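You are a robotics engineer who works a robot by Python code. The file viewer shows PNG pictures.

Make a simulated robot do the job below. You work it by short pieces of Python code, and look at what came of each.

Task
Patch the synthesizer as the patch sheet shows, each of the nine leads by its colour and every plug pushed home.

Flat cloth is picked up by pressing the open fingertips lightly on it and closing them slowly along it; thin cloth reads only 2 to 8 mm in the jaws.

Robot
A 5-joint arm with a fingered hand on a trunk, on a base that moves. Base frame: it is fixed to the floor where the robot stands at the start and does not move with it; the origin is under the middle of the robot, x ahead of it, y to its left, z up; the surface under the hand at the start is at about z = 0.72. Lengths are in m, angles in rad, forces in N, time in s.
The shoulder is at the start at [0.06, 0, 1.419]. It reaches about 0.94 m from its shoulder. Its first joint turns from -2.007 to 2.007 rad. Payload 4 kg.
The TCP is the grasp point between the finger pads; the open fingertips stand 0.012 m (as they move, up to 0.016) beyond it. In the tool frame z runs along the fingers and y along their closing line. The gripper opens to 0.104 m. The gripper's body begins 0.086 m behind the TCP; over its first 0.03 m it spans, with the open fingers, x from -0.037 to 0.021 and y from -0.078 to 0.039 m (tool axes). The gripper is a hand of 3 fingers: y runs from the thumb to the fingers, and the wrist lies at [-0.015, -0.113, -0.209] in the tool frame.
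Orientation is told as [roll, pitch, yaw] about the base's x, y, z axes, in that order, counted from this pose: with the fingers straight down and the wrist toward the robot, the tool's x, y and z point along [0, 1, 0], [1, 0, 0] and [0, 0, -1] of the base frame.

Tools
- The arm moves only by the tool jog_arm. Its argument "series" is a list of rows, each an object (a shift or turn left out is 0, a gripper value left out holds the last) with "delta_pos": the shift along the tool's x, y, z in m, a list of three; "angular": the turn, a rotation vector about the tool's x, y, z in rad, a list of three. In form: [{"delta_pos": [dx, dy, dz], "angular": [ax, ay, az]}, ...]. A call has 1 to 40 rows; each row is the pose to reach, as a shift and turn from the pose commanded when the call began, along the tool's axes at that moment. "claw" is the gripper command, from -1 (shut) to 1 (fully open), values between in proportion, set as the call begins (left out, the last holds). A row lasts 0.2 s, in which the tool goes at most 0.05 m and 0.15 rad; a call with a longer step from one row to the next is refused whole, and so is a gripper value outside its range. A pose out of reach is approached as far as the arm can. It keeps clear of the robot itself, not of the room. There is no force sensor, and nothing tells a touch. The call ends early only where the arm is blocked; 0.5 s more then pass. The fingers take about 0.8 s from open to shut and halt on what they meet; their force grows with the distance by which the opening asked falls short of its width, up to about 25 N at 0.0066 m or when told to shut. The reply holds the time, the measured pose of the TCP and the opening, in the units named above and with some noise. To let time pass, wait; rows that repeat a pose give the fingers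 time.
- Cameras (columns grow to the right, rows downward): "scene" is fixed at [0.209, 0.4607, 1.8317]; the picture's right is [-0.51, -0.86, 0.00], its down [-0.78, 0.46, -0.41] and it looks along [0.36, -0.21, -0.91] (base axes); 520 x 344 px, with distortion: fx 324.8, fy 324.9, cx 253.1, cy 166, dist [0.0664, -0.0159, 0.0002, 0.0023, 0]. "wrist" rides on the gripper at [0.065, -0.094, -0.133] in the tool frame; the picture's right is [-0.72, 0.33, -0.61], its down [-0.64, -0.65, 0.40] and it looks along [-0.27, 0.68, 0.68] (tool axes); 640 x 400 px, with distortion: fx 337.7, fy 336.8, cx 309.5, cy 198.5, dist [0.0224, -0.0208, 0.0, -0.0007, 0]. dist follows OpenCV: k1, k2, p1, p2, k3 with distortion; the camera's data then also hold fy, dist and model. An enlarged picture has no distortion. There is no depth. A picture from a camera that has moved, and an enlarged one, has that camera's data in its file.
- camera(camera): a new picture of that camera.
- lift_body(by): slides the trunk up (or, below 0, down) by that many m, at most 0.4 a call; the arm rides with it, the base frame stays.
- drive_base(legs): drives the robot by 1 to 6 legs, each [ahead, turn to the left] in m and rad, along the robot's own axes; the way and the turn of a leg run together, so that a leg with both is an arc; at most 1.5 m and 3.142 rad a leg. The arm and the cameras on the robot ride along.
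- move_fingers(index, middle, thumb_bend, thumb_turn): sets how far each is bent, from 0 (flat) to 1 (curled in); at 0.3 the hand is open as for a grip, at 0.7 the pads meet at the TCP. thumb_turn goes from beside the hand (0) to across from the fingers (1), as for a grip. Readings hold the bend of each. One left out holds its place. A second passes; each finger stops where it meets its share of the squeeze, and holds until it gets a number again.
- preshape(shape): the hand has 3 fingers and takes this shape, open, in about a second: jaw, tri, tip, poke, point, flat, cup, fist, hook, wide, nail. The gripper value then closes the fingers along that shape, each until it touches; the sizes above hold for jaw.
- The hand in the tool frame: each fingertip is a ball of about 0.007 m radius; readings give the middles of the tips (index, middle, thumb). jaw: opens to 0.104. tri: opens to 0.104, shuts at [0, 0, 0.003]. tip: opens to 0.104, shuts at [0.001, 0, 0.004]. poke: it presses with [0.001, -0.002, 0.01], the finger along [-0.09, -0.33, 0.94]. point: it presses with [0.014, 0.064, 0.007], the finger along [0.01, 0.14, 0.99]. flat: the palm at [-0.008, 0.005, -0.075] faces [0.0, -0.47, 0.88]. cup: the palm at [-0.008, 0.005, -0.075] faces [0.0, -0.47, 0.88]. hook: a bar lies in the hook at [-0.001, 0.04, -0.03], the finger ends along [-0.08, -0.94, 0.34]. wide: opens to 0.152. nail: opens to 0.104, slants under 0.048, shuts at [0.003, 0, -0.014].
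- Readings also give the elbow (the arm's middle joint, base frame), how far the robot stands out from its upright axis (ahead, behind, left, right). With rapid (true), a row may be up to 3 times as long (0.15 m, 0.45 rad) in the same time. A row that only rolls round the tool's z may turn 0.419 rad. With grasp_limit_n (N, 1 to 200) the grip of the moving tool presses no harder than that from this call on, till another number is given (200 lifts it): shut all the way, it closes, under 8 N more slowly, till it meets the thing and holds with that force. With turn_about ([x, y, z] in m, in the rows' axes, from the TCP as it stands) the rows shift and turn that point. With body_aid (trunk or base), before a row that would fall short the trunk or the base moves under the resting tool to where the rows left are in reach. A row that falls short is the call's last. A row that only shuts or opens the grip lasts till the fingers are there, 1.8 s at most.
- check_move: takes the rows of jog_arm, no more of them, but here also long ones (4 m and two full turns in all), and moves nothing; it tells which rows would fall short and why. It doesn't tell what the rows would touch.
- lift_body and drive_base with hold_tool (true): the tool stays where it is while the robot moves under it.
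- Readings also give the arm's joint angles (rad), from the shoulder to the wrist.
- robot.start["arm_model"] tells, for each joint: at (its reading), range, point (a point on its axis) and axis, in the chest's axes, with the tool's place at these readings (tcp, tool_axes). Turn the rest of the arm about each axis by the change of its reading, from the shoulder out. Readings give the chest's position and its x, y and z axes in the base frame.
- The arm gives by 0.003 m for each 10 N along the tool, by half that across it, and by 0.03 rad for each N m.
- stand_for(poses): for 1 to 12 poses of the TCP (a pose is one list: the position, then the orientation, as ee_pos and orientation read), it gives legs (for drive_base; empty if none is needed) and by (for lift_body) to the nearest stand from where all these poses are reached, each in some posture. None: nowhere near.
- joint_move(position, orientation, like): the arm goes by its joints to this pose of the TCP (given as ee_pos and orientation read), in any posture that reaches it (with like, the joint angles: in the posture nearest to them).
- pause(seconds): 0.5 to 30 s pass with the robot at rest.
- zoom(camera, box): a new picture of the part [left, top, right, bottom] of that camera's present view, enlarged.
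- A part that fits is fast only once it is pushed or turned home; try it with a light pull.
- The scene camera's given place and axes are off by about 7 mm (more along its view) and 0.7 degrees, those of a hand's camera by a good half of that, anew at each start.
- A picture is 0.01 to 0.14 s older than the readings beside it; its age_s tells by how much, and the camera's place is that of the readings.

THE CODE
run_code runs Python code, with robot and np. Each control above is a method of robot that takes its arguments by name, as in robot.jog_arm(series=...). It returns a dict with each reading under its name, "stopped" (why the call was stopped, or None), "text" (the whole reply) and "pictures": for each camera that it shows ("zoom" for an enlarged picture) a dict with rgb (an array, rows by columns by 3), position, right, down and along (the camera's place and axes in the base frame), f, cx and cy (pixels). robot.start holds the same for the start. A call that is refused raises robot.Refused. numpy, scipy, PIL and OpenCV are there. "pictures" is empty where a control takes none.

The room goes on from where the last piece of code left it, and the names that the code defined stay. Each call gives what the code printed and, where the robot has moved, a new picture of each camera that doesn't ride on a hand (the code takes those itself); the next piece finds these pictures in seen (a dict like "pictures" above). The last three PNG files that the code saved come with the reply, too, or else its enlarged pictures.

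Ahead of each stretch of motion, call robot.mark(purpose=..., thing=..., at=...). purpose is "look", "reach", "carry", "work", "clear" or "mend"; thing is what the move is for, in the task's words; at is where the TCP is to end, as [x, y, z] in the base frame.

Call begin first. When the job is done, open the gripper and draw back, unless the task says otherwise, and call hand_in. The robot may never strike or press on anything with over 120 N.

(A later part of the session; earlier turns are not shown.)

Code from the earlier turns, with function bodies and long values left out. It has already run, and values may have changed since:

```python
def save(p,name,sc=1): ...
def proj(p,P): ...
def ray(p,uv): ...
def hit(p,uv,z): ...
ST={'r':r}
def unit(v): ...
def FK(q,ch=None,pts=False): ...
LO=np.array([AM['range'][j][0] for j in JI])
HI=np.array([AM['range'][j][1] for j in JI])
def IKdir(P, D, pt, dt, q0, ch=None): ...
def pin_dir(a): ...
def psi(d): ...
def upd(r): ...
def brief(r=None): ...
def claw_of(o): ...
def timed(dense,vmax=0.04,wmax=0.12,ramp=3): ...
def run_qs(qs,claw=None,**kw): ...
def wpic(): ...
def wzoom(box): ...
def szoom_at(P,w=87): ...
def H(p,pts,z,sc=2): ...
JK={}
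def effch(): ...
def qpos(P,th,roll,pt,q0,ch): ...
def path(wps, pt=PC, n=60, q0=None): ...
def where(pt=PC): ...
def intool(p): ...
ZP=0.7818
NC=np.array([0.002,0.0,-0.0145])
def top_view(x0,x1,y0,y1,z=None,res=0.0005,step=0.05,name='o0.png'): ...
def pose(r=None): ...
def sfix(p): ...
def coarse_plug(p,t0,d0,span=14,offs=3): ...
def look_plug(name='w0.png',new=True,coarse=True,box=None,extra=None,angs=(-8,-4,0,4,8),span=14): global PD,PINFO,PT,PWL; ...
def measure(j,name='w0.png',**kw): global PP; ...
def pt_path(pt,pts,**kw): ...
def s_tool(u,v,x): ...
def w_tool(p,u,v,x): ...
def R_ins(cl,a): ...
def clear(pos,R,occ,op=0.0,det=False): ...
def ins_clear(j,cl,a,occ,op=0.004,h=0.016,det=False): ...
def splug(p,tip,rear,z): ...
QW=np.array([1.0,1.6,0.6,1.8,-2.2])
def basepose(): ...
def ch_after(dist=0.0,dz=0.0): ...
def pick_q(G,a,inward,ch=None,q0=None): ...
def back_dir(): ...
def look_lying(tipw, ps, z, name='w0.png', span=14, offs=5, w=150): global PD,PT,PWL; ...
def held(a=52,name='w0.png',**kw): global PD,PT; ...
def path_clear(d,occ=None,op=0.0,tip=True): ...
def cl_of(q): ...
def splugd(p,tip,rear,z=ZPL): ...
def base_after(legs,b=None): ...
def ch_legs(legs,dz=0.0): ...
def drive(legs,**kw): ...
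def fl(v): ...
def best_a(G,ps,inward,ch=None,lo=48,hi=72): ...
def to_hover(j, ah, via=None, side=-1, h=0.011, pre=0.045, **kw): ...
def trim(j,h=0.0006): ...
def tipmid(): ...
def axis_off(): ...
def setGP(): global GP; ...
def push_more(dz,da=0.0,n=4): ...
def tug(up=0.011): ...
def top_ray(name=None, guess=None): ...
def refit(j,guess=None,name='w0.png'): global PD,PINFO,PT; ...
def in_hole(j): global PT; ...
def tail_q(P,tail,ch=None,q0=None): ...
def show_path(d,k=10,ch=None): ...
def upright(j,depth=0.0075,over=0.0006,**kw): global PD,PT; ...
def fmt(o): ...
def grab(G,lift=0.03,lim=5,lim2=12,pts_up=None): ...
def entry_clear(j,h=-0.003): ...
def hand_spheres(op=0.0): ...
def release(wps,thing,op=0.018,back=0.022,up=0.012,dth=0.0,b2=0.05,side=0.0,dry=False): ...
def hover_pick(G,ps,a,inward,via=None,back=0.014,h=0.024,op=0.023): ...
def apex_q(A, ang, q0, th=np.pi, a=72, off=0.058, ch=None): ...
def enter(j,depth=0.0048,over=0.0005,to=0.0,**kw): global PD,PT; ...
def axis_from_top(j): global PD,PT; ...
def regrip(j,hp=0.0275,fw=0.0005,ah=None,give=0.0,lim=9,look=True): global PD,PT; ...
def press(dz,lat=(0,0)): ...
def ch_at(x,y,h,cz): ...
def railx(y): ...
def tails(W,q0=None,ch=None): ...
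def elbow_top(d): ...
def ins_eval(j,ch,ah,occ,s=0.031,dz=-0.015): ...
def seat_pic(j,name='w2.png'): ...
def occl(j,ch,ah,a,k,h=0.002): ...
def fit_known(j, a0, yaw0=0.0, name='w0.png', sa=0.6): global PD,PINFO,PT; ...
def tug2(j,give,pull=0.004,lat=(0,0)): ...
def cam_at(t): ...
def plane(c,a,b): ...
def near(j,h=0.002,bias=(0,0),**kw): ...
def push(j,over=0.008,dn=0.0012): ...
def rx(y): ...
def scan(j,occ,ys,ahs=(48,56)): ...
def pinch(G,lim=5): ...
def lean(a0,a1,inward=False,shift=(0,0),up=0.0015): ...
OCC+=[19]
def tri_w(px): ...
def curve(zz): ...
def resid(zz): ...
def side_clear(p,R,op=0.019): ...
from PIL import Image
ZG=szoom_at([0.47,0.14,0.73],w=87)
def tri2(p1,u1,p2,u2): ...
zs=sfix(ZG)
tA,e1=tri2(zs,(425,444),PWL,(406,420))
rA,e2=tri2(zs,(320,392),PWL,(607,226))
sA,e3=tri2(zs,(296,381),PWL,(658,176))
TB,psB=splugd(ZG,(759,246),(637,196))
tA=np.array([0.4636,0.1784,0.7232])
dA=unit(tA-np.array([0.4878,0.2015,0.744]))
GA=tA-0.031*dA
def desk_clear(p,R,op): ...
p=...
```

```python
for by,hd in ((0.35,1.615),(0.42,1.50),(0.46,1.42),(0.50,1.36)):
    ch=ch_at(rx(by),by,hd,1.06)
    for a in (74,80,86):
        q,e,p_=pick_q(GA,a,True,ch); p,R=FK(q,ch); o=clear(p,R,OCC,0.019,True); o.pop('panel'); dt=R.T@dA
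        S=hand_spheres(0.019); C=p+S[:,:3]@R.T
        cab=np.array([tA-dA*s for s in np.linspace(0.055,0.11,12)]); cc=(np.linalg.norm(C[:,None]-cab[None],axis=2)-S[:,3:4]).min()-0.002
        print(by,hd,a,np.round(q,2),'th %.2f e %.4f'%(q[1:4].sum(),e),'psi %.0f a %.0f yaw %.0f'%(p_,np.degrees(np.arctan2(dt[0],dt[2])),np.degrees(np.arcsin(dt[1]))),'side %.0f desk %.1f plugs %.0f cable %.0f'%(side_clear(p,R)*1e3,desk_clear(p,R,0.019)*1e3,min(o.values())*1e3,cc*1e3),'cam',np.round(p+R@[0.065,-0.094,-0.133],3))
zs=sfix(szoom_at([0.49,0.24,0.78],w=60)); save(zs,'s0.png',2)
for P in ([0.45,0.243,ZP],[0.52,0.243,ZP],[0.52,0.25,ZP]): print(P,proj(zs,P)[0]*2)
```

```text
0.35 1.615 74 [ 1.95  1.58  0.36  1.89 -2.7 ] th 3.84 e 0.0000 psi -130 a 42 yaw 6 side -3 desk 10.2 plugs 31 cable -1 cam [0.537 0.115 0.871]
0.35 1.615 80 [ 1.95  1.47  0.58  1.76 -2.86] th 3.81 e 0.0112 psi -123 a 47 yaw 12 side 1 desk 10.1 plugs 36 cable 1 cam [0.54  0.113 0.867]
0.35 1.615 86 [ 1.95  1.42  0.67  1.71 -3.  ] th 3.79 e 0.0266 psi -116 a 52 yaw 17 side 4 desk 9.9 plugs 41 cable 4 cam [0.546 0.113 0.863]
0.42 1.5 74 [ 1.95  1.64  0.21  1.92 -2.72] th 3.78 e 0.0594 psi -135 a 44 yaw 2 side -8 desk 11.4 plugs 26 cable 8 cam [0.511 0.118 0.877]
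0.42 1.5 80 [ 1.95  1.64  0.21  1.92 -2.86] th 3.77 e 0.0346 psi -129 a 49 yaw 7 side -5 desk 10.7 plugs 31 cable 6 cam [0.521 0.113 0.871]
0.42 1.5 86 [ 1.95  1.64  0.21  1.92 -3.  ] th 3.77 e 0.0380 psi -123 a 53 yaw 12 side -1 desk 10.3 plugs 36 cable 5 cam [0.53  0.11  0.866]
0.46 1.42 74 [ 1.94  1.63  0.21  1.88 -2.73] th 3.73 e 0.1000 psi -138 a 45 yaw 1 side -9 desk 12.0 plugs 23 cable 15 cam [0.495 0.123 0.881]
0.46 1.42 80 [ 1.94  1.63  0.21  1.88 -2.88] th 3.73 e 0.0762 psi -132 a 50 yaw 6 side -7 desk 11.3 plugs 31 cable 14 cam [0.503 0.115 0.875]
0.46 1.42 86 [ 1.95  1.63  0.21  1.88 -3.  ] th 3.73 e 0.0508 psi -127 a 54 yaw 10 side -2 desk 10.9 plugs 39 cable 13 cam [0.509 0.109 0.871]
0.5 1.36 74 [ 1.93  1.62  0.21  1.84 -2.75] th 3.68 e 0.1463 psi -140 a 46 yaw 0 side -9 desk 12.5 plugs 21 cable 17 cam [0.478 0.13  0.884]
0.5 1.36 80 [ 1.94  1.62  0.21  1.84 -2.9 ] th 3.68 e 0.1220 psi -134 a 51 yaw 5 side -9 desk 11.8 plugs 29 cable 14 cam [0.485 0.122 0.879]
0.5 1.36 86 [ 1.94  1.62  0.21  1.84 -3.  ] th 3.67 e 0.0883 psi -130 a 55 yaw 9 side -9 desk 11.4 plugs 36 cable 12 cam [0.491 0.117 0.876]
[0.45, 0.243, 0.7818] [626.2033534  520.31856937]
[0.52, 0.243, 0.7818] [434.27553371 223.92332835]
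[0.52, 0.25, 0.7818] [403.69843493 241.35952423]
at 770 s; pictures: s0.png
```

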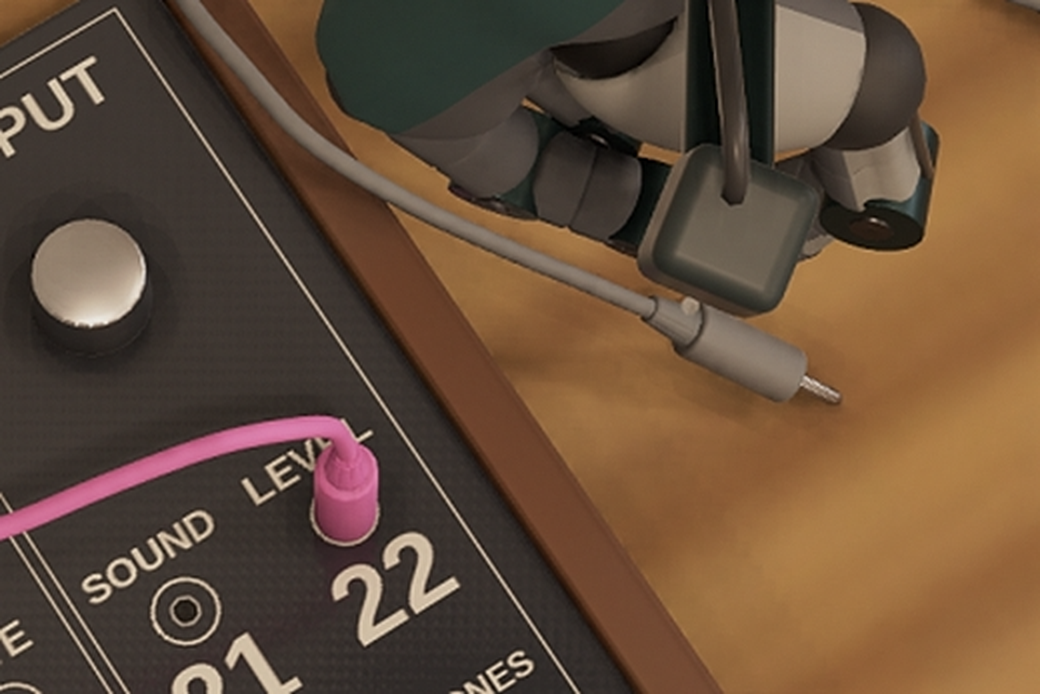

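```python
def side_clear(p,R,op=0.019):
    S=hand_spheres(op); C=p+S[:,:3]@R.T; r=S[:,3]
    dx=np.maximum(np.maximum(0.372-C[:,0],C[:,0]-0.6),0); dy=np.maximum(0.247-C[:,1],0)
    return (np.sqrt(dx**2+dy**2+np.maximum(C[:,2]-ZP-0.001,0)**2)-r).min()
print(LO,HI); print(robot.start['text'][:1500])
res=[]
for by in (0.2,0.25,0.3,0.34):
  for cz in (1.06,0.98):
    ch=ch_at(rx(by),by,1.62,cz); best=[]
    for th in np.arange(3.4,4.61,0.1):
        for ro in np.arange(-3.0,-2.0,0.1):
            q,e=qpos(GA,th,ro,NC,np.array([1.8,1.3,0.9,th-2.2,ro]),ch)
            if e>1e-3 or q[2]<0.35: continue
            p,R=FK(q,ch); dt=R.T@dA; a=np.degrees(np.arctan2(dt[0],dt[2])); yw=np.degrees(np.arcsin(dt[1]))
            if abs(yw)<=10 and 42<=a<=62: best.append((min(side_clear(p,R),desk_clear(p,R,0.019)+0.008),th,ro,a,yw,side_clear(p,R),desk_clear(p,R,0.019),q))
    best.sort(key=lambda b:-b[0])
    for b in best[:2]: print(by,cz,'th %.2f ro %.2f a %.0f yaw %.0f side %.1f desk %.1f'%(b[1],b[2],b[3],b[4],b[5]*1e3,b[6]*1e3),np.round(b[7],2))
```

```text
[-1.95477 -0.31416  0.03491 -2.00713 -3.00197] [1.95477 2.70526 2.56563 2.00713 3.00197]
t: 0.0
ee_pos: [0.343, 0.0256, 0.9555]
orientation: [0.05, -0.493, -0.012]
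opening: 0.1036
shape: jaw
bend: [0.3, 0.3, 0.3, 0.97]
fingertips: [[0.0057, 0.058, 0.0025], [-0.011, 0.0589, 0.0034], [-0.0006, -0.0593, 0.0018]]
joint angles: [-0.031, 1.686, 0.0, 2.327, 0.0, -2.011, 0.049]
elbow: [0.3949, 0.0101, 1.3432]
trunk travel left (down, up): [-0.932, 0.058]
robot x, y, heading: [0.001, -0.0015, 0.004]
stands out: [0.464, 0.286, 0.326, 0.326]
chest position: [-0.0004, -0.0003, 1.4184]
chest axes: [[1.0, 0.0, 0.0], [0.0, 1.0, -0.0001], [0.0, 0.0001, 1.0]]
0.2 1.06 th 3.40 ro -2.10 a 43 yaw 8 side -9.5 desk 0.3 [ 1.67  1.02  1.42  0.96 -2.1 ]
0.2 0.98 th 3.40 ro -2.10 a 43 yaw 8 side -9.5 desk 0.3 [ 1.67  0.86  1.46  1.08 -2.1 ]
0.25 1.06 th 3.40 ro -2.20 a 44 yaw 7 side -9.5 desk 0.9 [ 1.77  1.04  1.38  0.98 -2.2 ]
0.25 1.06 th 3.50 ro -2.30 a 43 yaw 10 side -9.5 desk 3.7 [ 1.77  1.1   1.28  1.13 -2.3 ]
0.25 0.98 th 3.40 ro -2.20 a 44 yaw 7 side -9.5 desk 0.9 [ 1.77  0.88  1.43  1.09 -2.2 ]
0.25 0.98 th 3.50 ro -2.30 a 43 yaw 10 side -9.5 desk 3.7 [ 1.77  0.94  1.33  1.23 -2.3 ]
0.3 1.06 th 3.60 ro -2.50 a 43 yaw 10 side -9.2 desk 6.0 [ 1.87  1.19  1.09  1.32 -2.5 ]
0.3 1.06 th 3.50 ro -2.40 a 44 yaw 8 side -9.4 desk 4.3 [ 1.86  1.13  1.21  1.16 -2.4 ]
0.3 0.98 th 3.60 ro -2.50 a 43 yaw 10 side -9.2 desk 6.0 [ 1.87  1.04  1.15  1.41 -2.5 ]
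0.3 0.98 th 3.50 ro -2.40 a 44 yaw 8 side -9.4 desk 4.3 [ 1.86  0.97  1.26  1.27 -2.4 ]
0.34 1.06 th 3.80 ro -2.70 a 43 yaw 8 side 0.2 desk 9.6 [ 1.94  1.45  0.61  1.74 -2.7 ]
0.34 1.06 th 3.70 ro -2.60 a 43 yaw 7 side -5.9 desk 7.8 [ 1.94  1.33  0.82  1.54 -2.6 ]
0.34 0.98 th 3.90 ro -2.80 a 44 yaw 8 side 6.3 desk 10.6 [ 1.95  1.41  0.5   1.99 -2.8 ]
0.34 0.98 th 3.80 ro -2.70 a 43 yaw 8 side 0.2 desk 9.6 [ 1.94  1.27  0.74  1.79 -2.7 ]
at 770 s; pictures: none, as the robot has not moved
```

```python
for s in (0.031,0.027,0.024):
  Gs=tA-s*dA
  for by,hd,cz in ((0.34,1.58,1.02),(0.36,1.54,1.02),(0.38,1.5,1.0),(0.32,1.6,1.02)):
    ch=ch_at(rx(by)+0.01,by,hd,cz); best=[]
    for th in np.arange(3.6,4.2,0.05):
        for ro in np.arange(-2.95,-2.5,0.05):
            q,e=qpos(Gs,th,ro,NC,np.array([1.8,1.3,0.7,th-2.0,ro]),ch)
            if e>1e-3 or q[2]<0.4 or q[3]>1.97: continue
            p,R=FK(q,ch); dt=R.T@dA; a=np.degrees(np.arctan2(dt[0],dt[2])); yw=np.degrees(np.arcsin(dt[1]))
            if abs(yw)<=12 and 42<=a<=62: best.append((min(side_clear(p,R),desk_clear(p,R,0.019)+0.008),th,ro,a,yw,side_clear(p,R),desk_clear(p,R,0.019),q))
    best.sort(key=lambda b:-b[0])
    for b in best[:1]: print(s,by,hd,cz,'th %.2f ro %.2f a %.0f yaw %.0f side %.1f desk %.1f'%(b[1],b[2],b[3],b[4],b[5]*1e3,b[6]*1e3),np.round(b[7],2))
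GB=TB-0.0315*psi(psB); print('GB',GB)
for by in (0.1,0.2):
  for cz in (1.06,1.0):
    ch=ch_at(rx(by)+0.01,by,1.6,cz)
    print(by,cz,[(a,np.round(pick_q(GB,a,True,ch)[0][1:4],2).tolist(),round(float(pick_q(GB,a,True,ch)[1]),3),round(pick_q(GB,a,True,ch)[2])) for a in (54,62,70)])
```

```text
0.031 0.34 1.58 1.02 th 3.90 ro -2.95 a 48 yaw 12 side 12.5 desk 10.2 [ 1.92  1.39  0.65  1.86 -2.95]
0.031 0.36 1.54 1.02 th 3.90 ro -2.95 a 48 yaw 10 side 12.0 desk 10.2 [ 1.91  1.44  0.55  1.91 -2.95]
0.031 0.38 1.5 1.0 th 3.85 ro -2.95 a 50 yaw 10 side 10.5 desk 10.9 [ 1.91  1.36  0.63  1.86 -2.95]
0.031 0.32 1.6 1.02 th 3.95 ro -2.95 a 47 yaw 12 side 13.9 desk 9.4 [ 1.9   1.42  0.61  1.92 -2.95]
0.027 0.34 1.58 1.02 th 3.95 ro -2.95 a 47 yaw 10 side 15.4 desk 7.3 [ 1.92  1.47  0.51  1.97 -2.95]
0.027 0.36 1.54 1.02 th 3.90 ro -2.95 a 49 yaw 10 side 13.9 desk 8.1 [ 1.92  1.43  0.57  1.9  -2.95]
0.027 0.38 1.5 1.0 th 3.85 ro -2.95 a 50 yaw 10 side 12.3 desk 8.8 [ 1.91  1.35  0.65  1.85 -2.95]
0.027 0.32 1.6 1.02 th 3.95 ro -2.95 a 47 yaw 12 side 15.8 desk 7.3 [ 1.91  1.41  0.62  1.91 -2.95]
0.024 0.34 1.58 1.02 th 3.90 ro -2.95 a 48 yaw 12 side 15.7 desk 6.5 [ 1.93  1.38  0.67  1.85 -2.95]
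0.024 0.36 1.54 1.02 th 3.90 ro -2.95 a 49 yaw 10 side 15.3 desk 6.5 [ 1.92  1.43  0.58  1.89 -2.95]
0.024 0.38 1.5 1.0 th 3.90 ro -2.95 a 49 yaw 8 side 14.9 desk 6.5 [ 1.92  1.44  0.5   1.96 -2.95]
0.024 0.32 1.6 1.02 th 3.90 ro -2.90 a 46 yaw 12 side 13.9 desk 6.6 [ 1.91  1.35  0.74  1.81 -2.9 ]
GB [0.48826226 0.07777575 0.727     ]
0.1 1.06 [(54, [1.62, 0.42, 1.96], 0.0, -133), (62, [1.45, 0.73, 1.75], 0.0, -127), (70, [1.35, 0.9, 1.61], 0.0, -120)]
0.1 1.0 [(54, [1.42, 0.66, 1.93], 0.0, -133), (62, [1.3, 0.86, 1.78], 0.0, -127), (70, [1.21, 0.99, 1.66], 0.0, -120)]
0.2 1.06 [(54, [1.69, 0.25, 2.01], 0.063, -144), (62, [1.7, 0.21, 2.0], 0.012, -138), (70, [1.49, 0.6, 1.77], 0.0, -131)]
0.2 1.0 [(54, [1.51, 0.45, 2.01], 0.046, -144), (62, [1.47, 0.5, 1.96], 0.0, -138), (70, [1.33, 0.74, 1.79], 0.0, -131)]
at 770 s; pictures: none, as the robot has not moved
```

```python
robot.mark(purpose='mend',thing='grey lead: pick up the plug that slipped',at=fl(GA))
drive([[0.40,0.02],[0.175,-0.07]],hold_tool=True)
upd(robot.lift_body(by=-0.04)); brief()
p=wpic(); save(p,'w1.png',2)
ZG=szoom_at([0.48,0.2,0.73],w=60); save(ZG,'s0.png',2)
```

```text
t 782.6 stopped None pos [0.4342, 0.2264, 0.948] ori [0.004, 0.646, 0.694] open 0.0 q [ 1.888  0.513  1.609  1.021 -1.035] tips [0.004, 0.0026, -0.0137] [0.0004, -0.0061, -0.0148] base [-0.0182, 0.3501, 1.545] cz 1.0602
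t 783.7 stopped None pos [0.4359, 0.2251, 0.908] ori [0.003, 0.649, 0.698] open 0.0 q [ 1.888  0.515  1.611  1.019 -1.035] tips [0.004, 0.0026, -0.0137] [0.0004, -0.0061, -0.0148] base [-0.0182, 0.35, 1.545] cz 1.0235
at 784 s; pictures: scene, w1.png, s0.png
```

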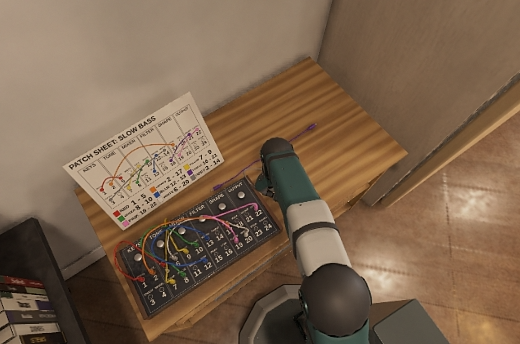

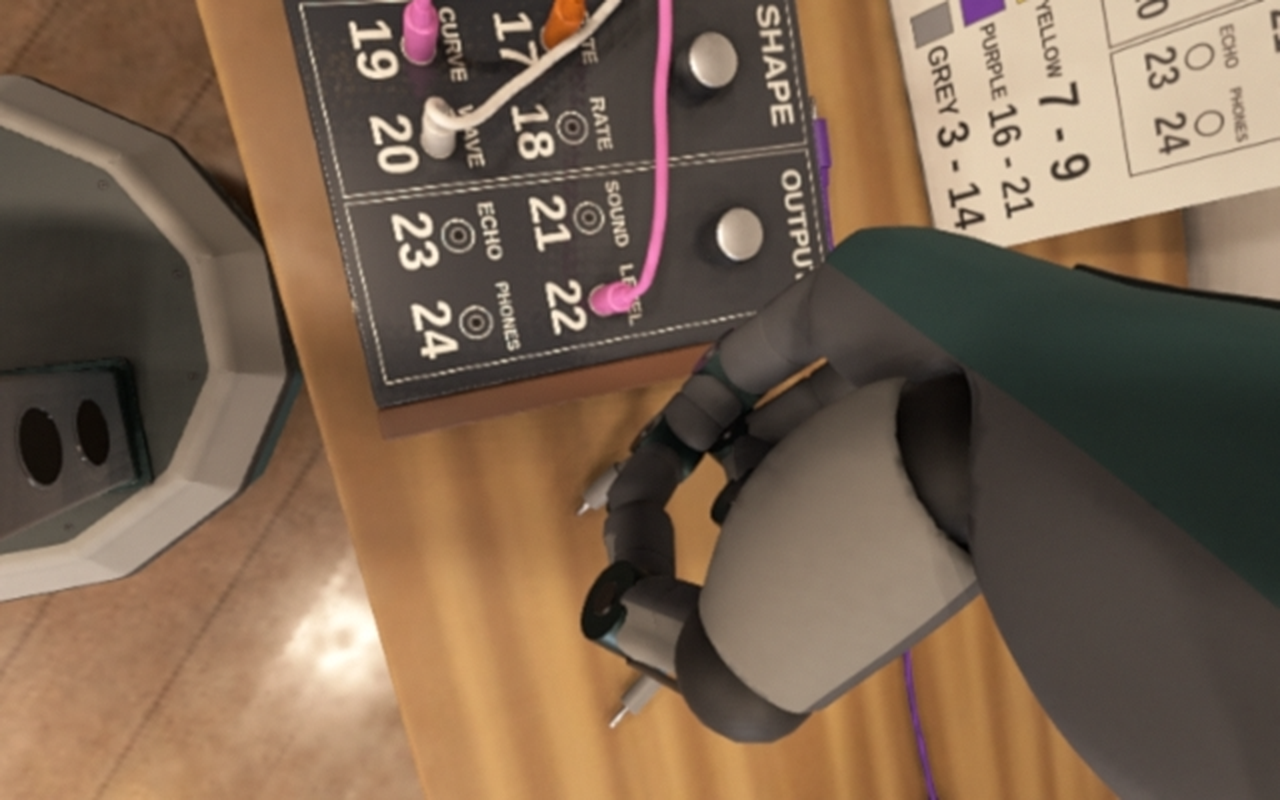

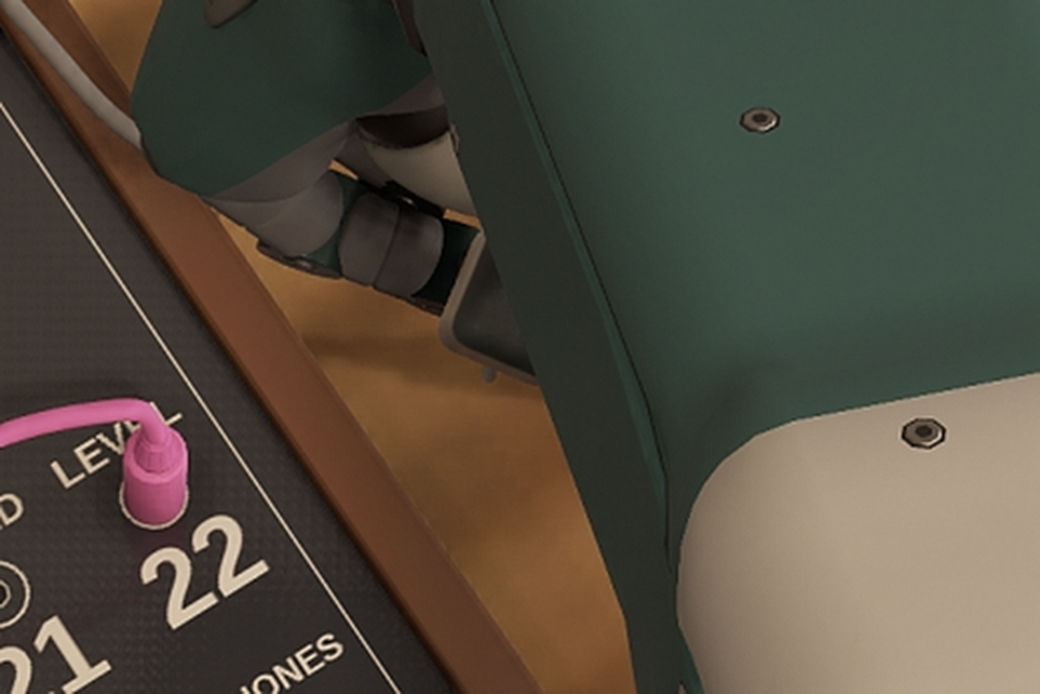

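```python
Gs=tA-0.030*dA
W_=[(np.array([0.46,0.20,0.86]),3.5,-2.1),(Gs+[-0.001,-0.002,0.06],3.78,-2.85),(Gs+[0,0,0.022],3.87,-2.93)]
d=path(W_,pt=NC); ch=effch()
for q in list(d[::8])+[d[-1]]:
    p,R=FK(q,ch); o=clear(p,R,OCC,0.019,True); o.pop('panel'); print(np.round(p+R@NC,3),np.round(q,2),'side %.0f plugs %.0f'%(side_clear(p,R)*1e3,min(o.values())*1e3))
q,e=qpos(Gs,3.87,-2.93,NC,d[-1],ch); p,R=FK(q,ch); dt=R.T@dA; print(q,e,'a %.0f yaw %.0f side %.1f'%(np.degrees(np.arctan2(dt[0],dt[2])),np.degrees(np.arcsin(dt[1])),side_clear(p,R)*1e3))
if e<1e-3:
    run_qs(timed(d),claw=claw_of(0.019),grasp_limit_n=8)
    pos,R=pose(); PT=R.T@(tA-pos); PD=R.T@dA
    full=intool(wpic()); u,v=proj(full,PT-0.026*PD)[0]; w=150; h=round(w*400/640); l=int(np.clip(u-w/2,0,640-w)); t=int(np.clip(v-h/2,0,400-h))
    PWL=wzoom([l,t,l+w,t+h]); PT,PD=coarse_plug(intool(PWL),PT,PD,14,5); look_plug(new=False,coarse=True,span=4)
    print('tip',pos+R@PT,'dir',R@PD,'was',tA,dA)
```

```text
[0.441 0.232 0.92 ] [ 1.89  0.52  1.61  1.02 -1.03] side 114 plugs 87
[0.445 0.221 0.906] [ 1.89  0.6   1.53  1.11 -1.32] side 101 plugs 77
[0.45  0.211 0.891] [ 1.9   0.68  1.44  1.21 -1.6 ] side 87 plugs 68
[0.455 0.204 0.875] [ 1.9   0.77  1.35  1.3  -1.87] side 74 plugs 62
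[0.461 0.199 0.857] [ 1.9   0.85  1.26  1.4  -2.15] side 62 plugs 58
[0.47  0.196 0.839] [ 1.9   0.95  1.14  1.52 -2.45] side 52 plugs 54
[0.478 0.194 0.818] [ 1.91  1.07  0.99  1.65 -2.73] side 42 plugs 53
[0.482 0.195 0.783] [ 1.91  1.24  0.79  1.79 -2.9 ] side 22 plugs 50
[0.482 0.196 0.761] [ 1.91  1.34  0.67  1.85 -2.93] side 16 plugs 46
[ 1.91035     1.3939588   0.63549838  1.84054283 -2.93      ] 3.7652769790952334e-11 a 48 yaw 11 side 11.2
t 788.0 stopped None pos [0.4791, 0.1984, 0.7456] ori [0.143, -0.07, 2.609] open 0.019 q [ 1.909  1.342  0.677  1.85  -2.927] tips [0.003, 0.0166, -0.014] [0.0022, -0.0175, -0.0152] base [-0.0182, 0.35, 1.545] cz 1.0235
tip [0.022  0.0011 0.025 ] a 43.6 yaw 11.2 tau -30.8 rb 5.89 [35, 18, 13, 0, 0, 7, 2, 6] alts [(63, -30.8, 0.0), (63, -30.8, 0.0), (63, -28.6, 0.1), (62, -28.1, 0.1), (61, -29.6, 3.0)]
tip [0.46393067 0.1778933  0.72415217] dir [-0.59413925 -0.54420253 -0.59231931] was [0.4636 0.1784 0.7232] [-0.6143062  -0.58638319 -0.52799872]
at 788 s; pictures: scene, w0.png
```

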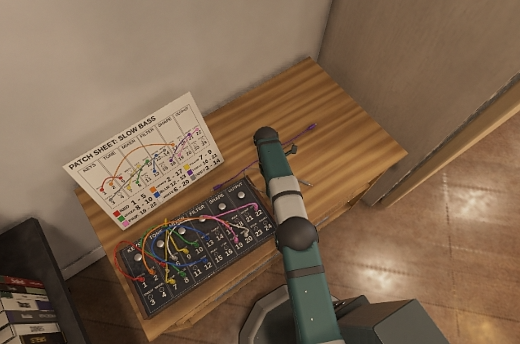

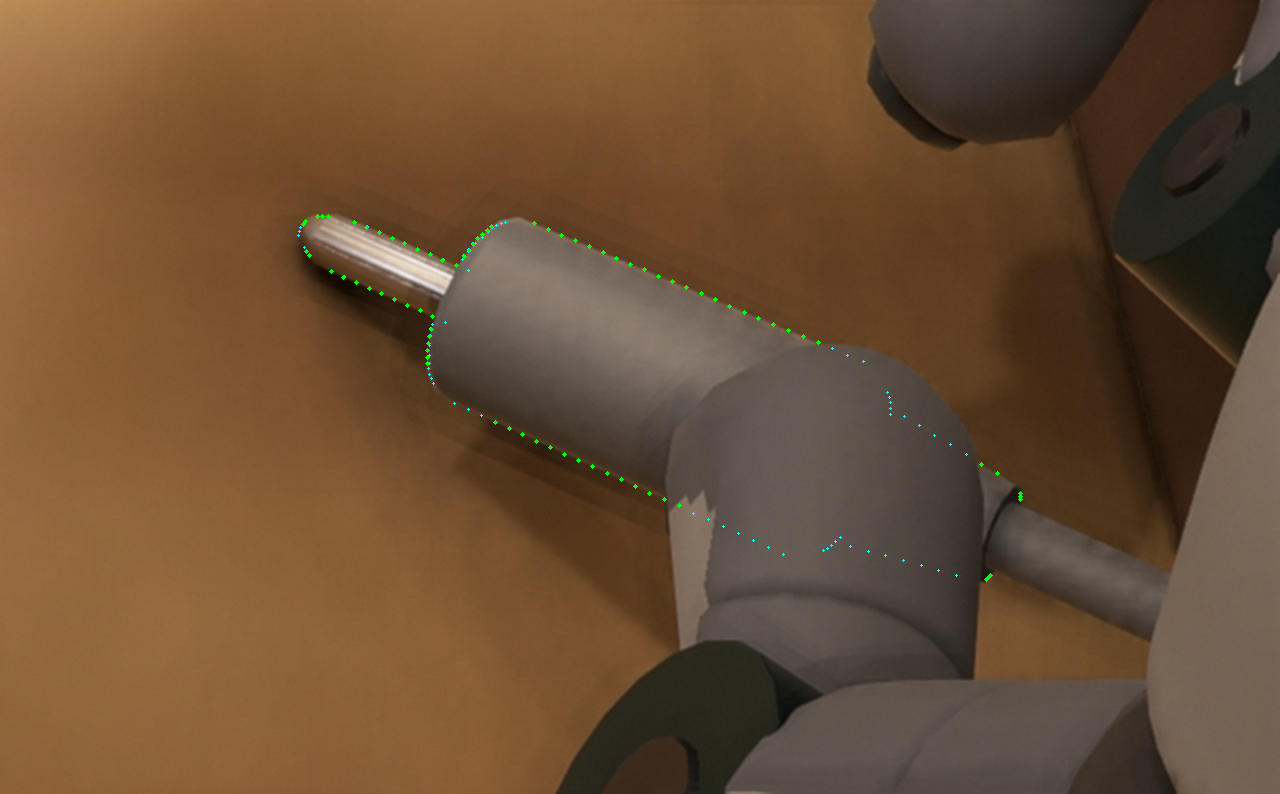

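```python
pos,R=pose(); tw=pos+R@PT; dw=unit(R@PD+dA*0.4); cam=pos+R@np.array([0.065,-0.094,-0.133]); tw=cam+(tw-cam)*(0.7234-cam[2])/(tw[2]-cam[2])
n=unit(R[:,2]-dw*(R[:,2]@dw)); G=tw-0.0305*dw+0.0012*R[:,1]+0.0008*n; print(G)
pinch(G)
held(a=46,span=24); print(axis_off())
```

```text
[0.48113171 0.19615542 0.74034597]
t 789.1 stopped None pos [0.4818, 0.1976, 0.7262] ori [0.143, -0.07, 2.609] open 0.019 q [ 1.911  1.398  0.627  1.847 -2.927] tips [0.003, 0.0166, -0.014] [0.0022, -0.0175, -0.0152] base [-0.0182, 0.35, 1.545] cz 1.0235
down at [0.4827 0.1972 0.7408]
t 790.6 stopped None pos [0.4817, 0.1976, 0.7263] ori [0.143, -0.07, 2.609] open 0.0078 q [ 1.911  1.396  0.628  1.845 -2.927] tips [0.0031, 0.0087, -0.0134] [0.003, -0.0135, -0.0158] base [-0.0182, 0.35, 1.545] cz 1.0235
tip [ 0.0254 -0.0014  0.0059] a 50.9 yaw 2.4 tau -16.9 rb 5.95 [25, 20, 20, 0, 7, 3, 14, 0] alts [(61, -16.0, 0.3), (59, -17.1, 0.5), (57, -18.6, 1.1), (56, -21.3, 1.8), (55, -19.8, 1.7)]
pinch to tip 31.0 mm, axis off the pinch [-0.6 -0.6  0.8]
(np.float64(0.030305577246980315), array([-0.00110106, -0.00021639,  0.00136798]))
at 791 s; pictures: scene, w0.png
```

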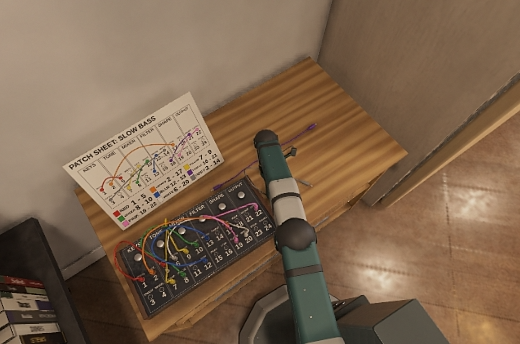

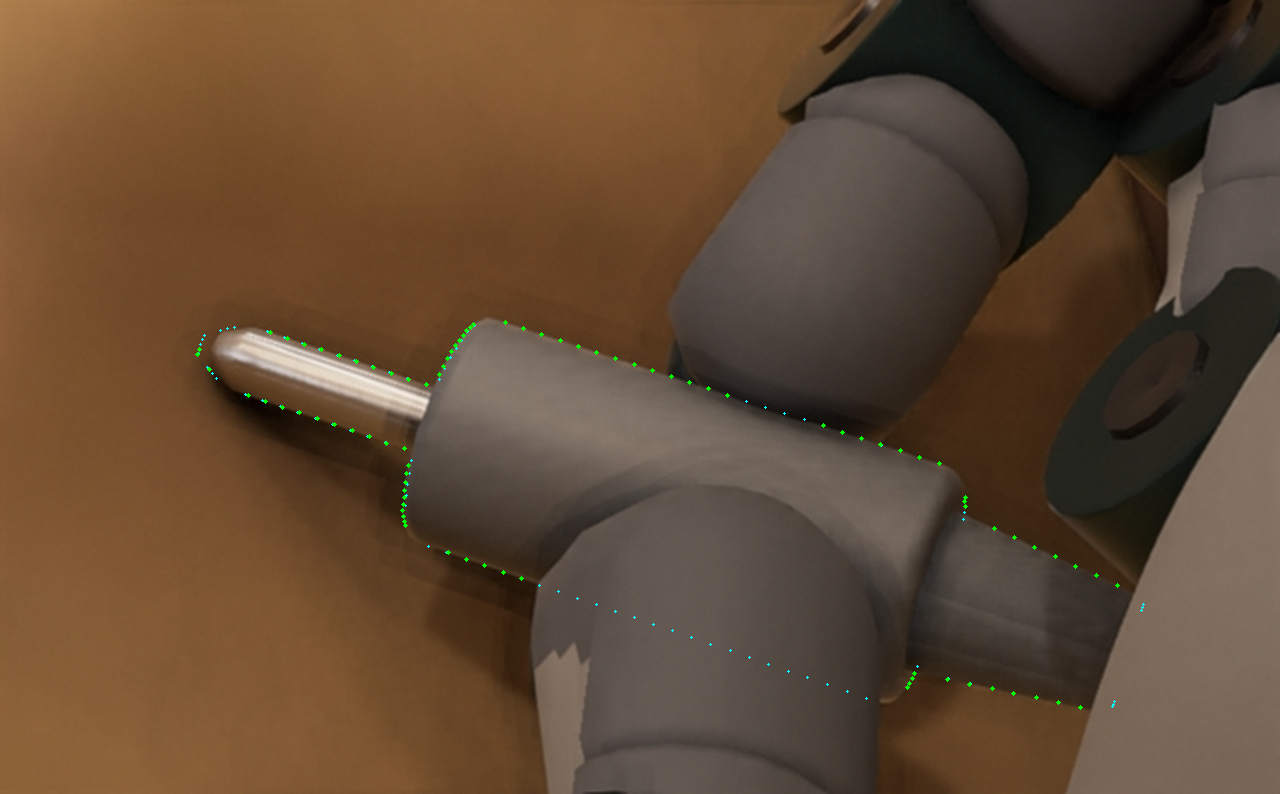

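```python
robot.mark(purpose='carry',thing='grey lead, first plug, to jack 14',at=fl(JK[14]+[0,0,0.045]))
p0=where(NC)
d=path([(p0+[-0.002,-0.003,0.035],3.84,-2.9),(np.array([0.465,0.195,0.85]),3.55,-2.3),(np.array([0.44,0.205,0.945]),np.pi,-1.15)],pt=NC)
run_qs(timed(d),grasp_limit_n=10)
drive([[0.135,0.085]])
held(a=52,span=24,name='w1.png'); print(axis_off(),where(NC))
print(ins_eval(14,effch(),48,OCC))
```

```text
t 795.0 stopped None pos [0.4349, 0.196, 0.933] ori [-0.001, 0.645, 0.762] open 0.0054 q [ 1.939  0.508  1.548  1.084 -1.152] tips [0.0039, 0.0082, -0.0138] [0.0032, -0.0126, -0.0147] base [-0.0182, 0.35, 1.545] cz 1.0235
t 796.4 stopped None pos [0.4432, 0.3699, 0.9329] ori [0.0, 0.644, 0.848] open 0.0054 q [ 1.941  0.508  1.546  1.087 -1.155] tips [0.0039, 0.0082, -0.0138] [0.0032, -0.0126, -0.0147] base [-0.0232, 0.49, 1.635] cz 1.0231
tip [ 0.0279 -0.0022  0.0046] a 58.0 yaw 2.0 tau -10.1 rb 5.91 [19, 18, 11, 0, 9, 6, 12, 6] alts [(49, -10.2, -0.1), (49, -10.1, -0.1), (44, -13.6, 1.9), (44, -13.4, 1.9), (33, -25.2, 4.6)]
pinch to tip 32.1 mm, axis off the pinch [-1.2 -1.3  2.1]
(np.float64(0.030622103194076076), array([-0.00158086, -0.00109103,  0.00259726])) [0.44745882 0.37775195 0.94449566]
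ah 48 q [ 1.82  0.61  2.31 -0.78 -1.08] e 0.000 cl 34.1 {10: 11.5, 13: 7.4, 'panel': 7.3} open {10: 11.4, 13: 9.2, 19: 17.8, 'panel': 7.3}
at 797 s; pictures: scene, w1.png
```

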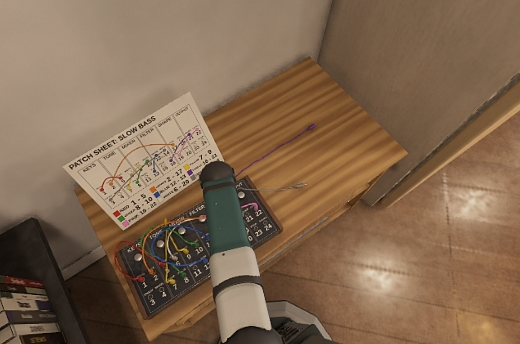

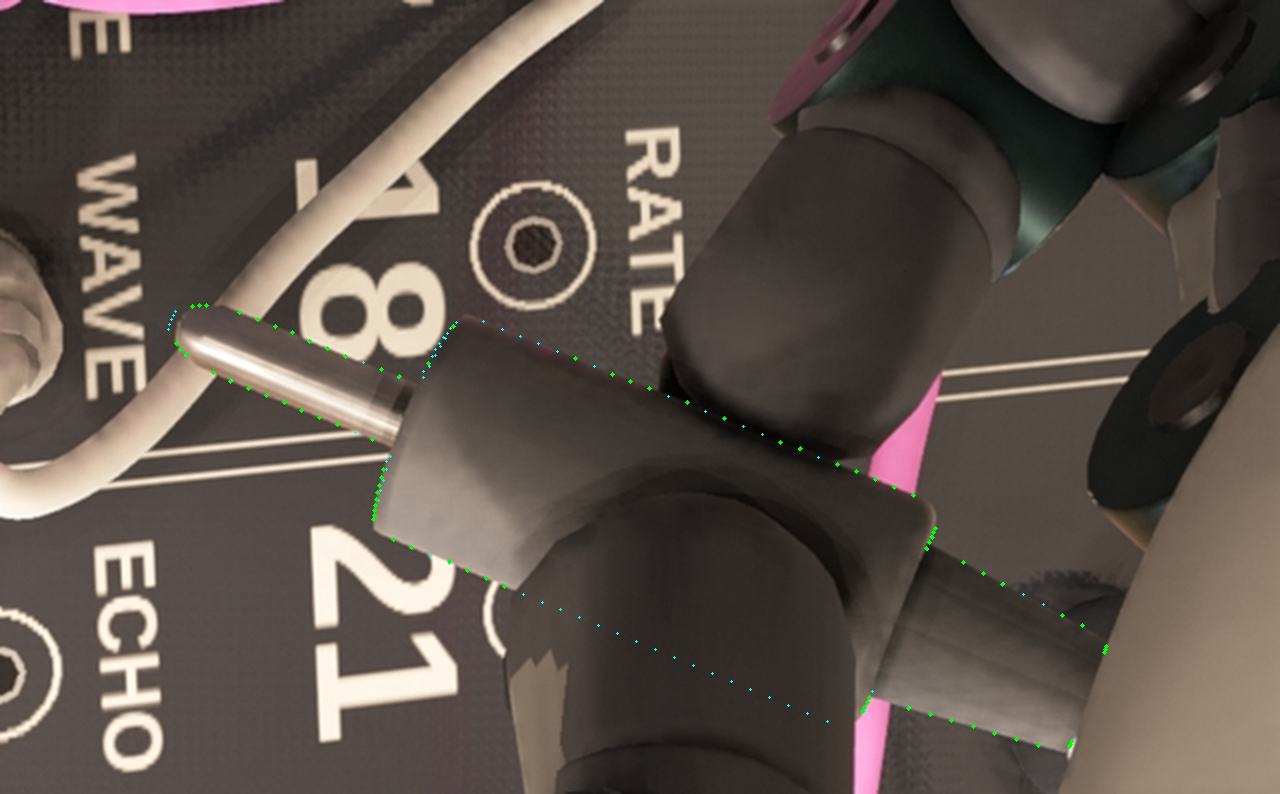

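```python
e=to_hover(14,48,via=[(np.array([0.438,0.42,0.935]),2.8,-1.12),(np.array([0.45,0.441,0.892]),2.42,-1.1)],side=0.1,pre=0.035)
print(axis_off())
z=szoom_at([0.47,0.27,0.78],w=150); save(z,'s1.png',2)
```

```text
least clearance (np.float64(0.018), 13, 59) lowest tip 0.0110
cl 33.9
t 799.3 stopped None pos [0.4854, 0.4255, 0.8163] ori [-0.839, 0.001, 0.592] open 0.0047 q [ 1.82   0.532  2.316 -0.716 -1.075] tips [0.0041, 0.0086, -0.013] [0.0032, -0.0116, -0.0149] base [-0.0232, 0.4898, 1.637] cz 1.0231
panel: n 505 in 496 med 0.15 dx [ 1.3 -0.1  1.  -2.3  2.  -0.9] sd [0.01 0.01 0.01 0.17 0.18 0.14]
tip [ 0.0304 -0.0048 -0.0014] a 68.2 yaw -1.2 tau 0.1 rb 5.85 [25, 14, 7, 0, 2, 3, 14, 2] alts [(39, 1.7, 0.3), (37, 0.0, -0.0), (31, -13.0, 7.5), (30, -12.9, 7.5), (29, -13.2, 7.6)]
tip - jack [-3.84  3.89 14.04] axis [-0.208  0.272 -0.939] tilt 20.0
(np.float64(0.029537019937315705), array([-0.0006778 , -0.00267401,  0.00154314]))
at 800 s; pictures: scene, w0.png, s1.png
```

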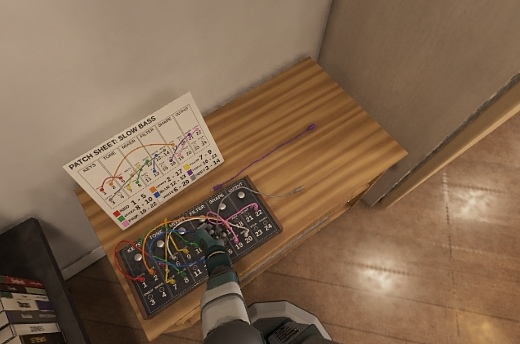

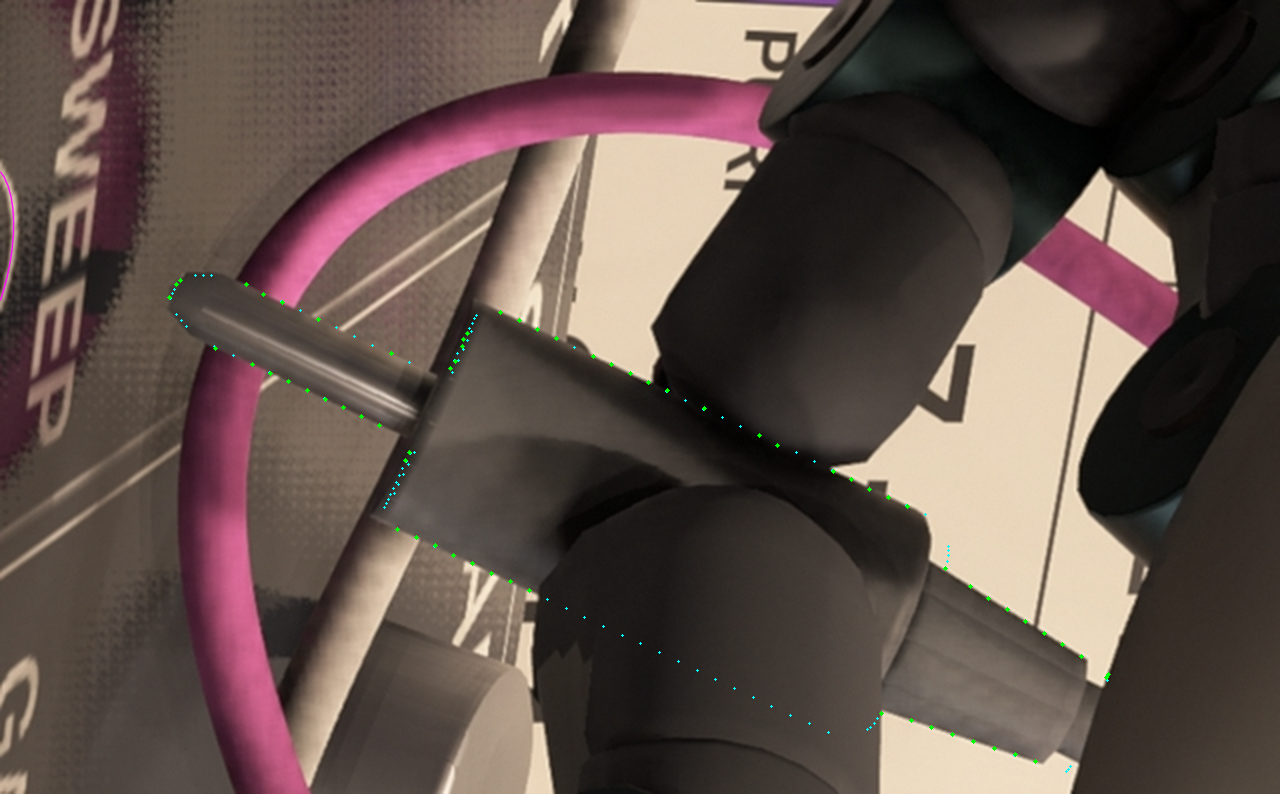

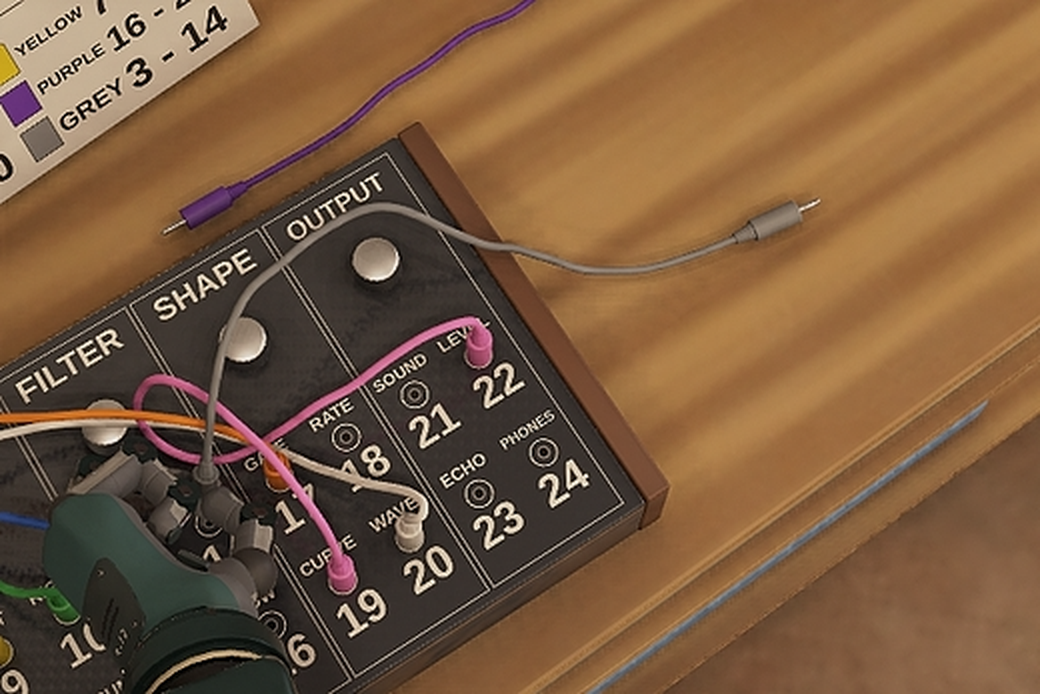

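```python
PT0,PD0=PT.copy(),PD.copy()
e=refit(14)
```

```text
top shift mm [ 2.34 -0.99] score 5.0
tip [ 0.03   -0.0049 -0.0017] a 71.6 yaw -3.5 tau 4.4 rb 5.89 [26, 15, 10, 0, 3, 4, 14, 0] [(39, 4.2), (39, 4.1), (39, 1.8), (37, -3.7), (35, 0.0)]
tip - jack [-3.89  3.82 14.49] tilt 23.7 (np.float64(0.02905020064277983), array([-0.00113487, -0.0015807 ,  0.00310651]))
at 800 s; pictures: s0.png, w0.png
```

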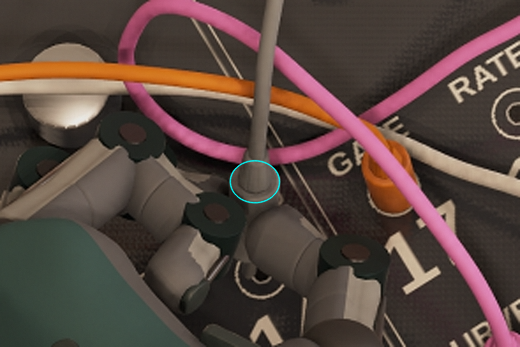

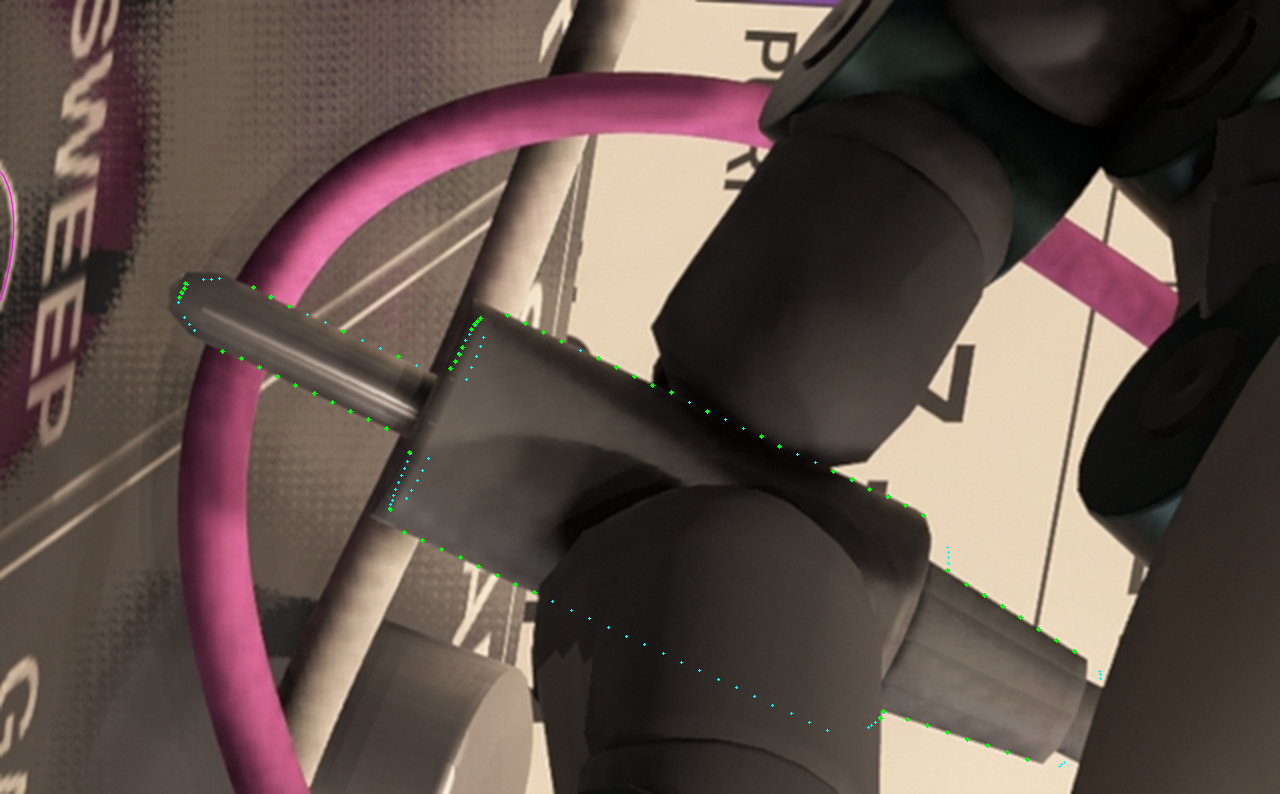

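```python
PT=(PT+PT0)/2; PD=unit(PD+PD0)
e=near(14)
zs=sfix(szoom_at(JK[14]+[0,0,0.01],w=30)); 
from PIL import ImageDraw
im=Image.fromarray(zs['rgb']).resize((1040,688),Image.BICUBIC); im=Image.fromarray(np.clip((np.array(im)/255.)**0.6*255,0,255).astype(np.uint8)); dr=ImageDraw.Draw(im)
for P,c in ((where(PT),'lime'),(JK[14],'magenta'),(where(PT-0.0395*PD),'cyan')):
    u,v=(proj(zs,P)[0]+.5)*2-.5; dr.ellipse([u-2,v-2,u+2,v+2],fill=c)
im.save('s0.png')
```

```text
t 800.5 stopped None pos [0.4897, 0.4204, 0.806] ori [-0.842, 0.001, 0.585] open 0.0046 q [ 1.827  0.567  2.299 -0.733 -1.077] tips [0.0045, 0.0079, -0.0143] [0.0032, -0.0116, -0.0149] base [-0.0232, 0.4898, 1.637] cz 1.0231
panel: n 445 in 438 med 0.12 dx [ 3.4 -0.1  0.8  0.4  0.7 -2.9] sd [0.01 0.01 0.01 0.16 0.19 0.15]
tip [ 0.0293 -0.0033  0.0022] a 66.1 yaw -1.8 tau -0.8 rb 5.93 [26, 19, 20, 0, 5, 5, 14, 6] alts [(60, -1.2, -0.3), (60, -1.1, -0.3), (59, -1.2, -0.4), (57, 0.1, -0.8), (55, -1.7, -3.7)]
tip - jack [ 2.37 -1.88  2.56] axis [-0.197  0.239 -0.951] tilt 18.1
(np.float64(0.030060850495747228), array([-0.00207497, -0.00047804,  0.0046548 ]))
at 801 s; pictures: scene, w0.png, s0.png
```

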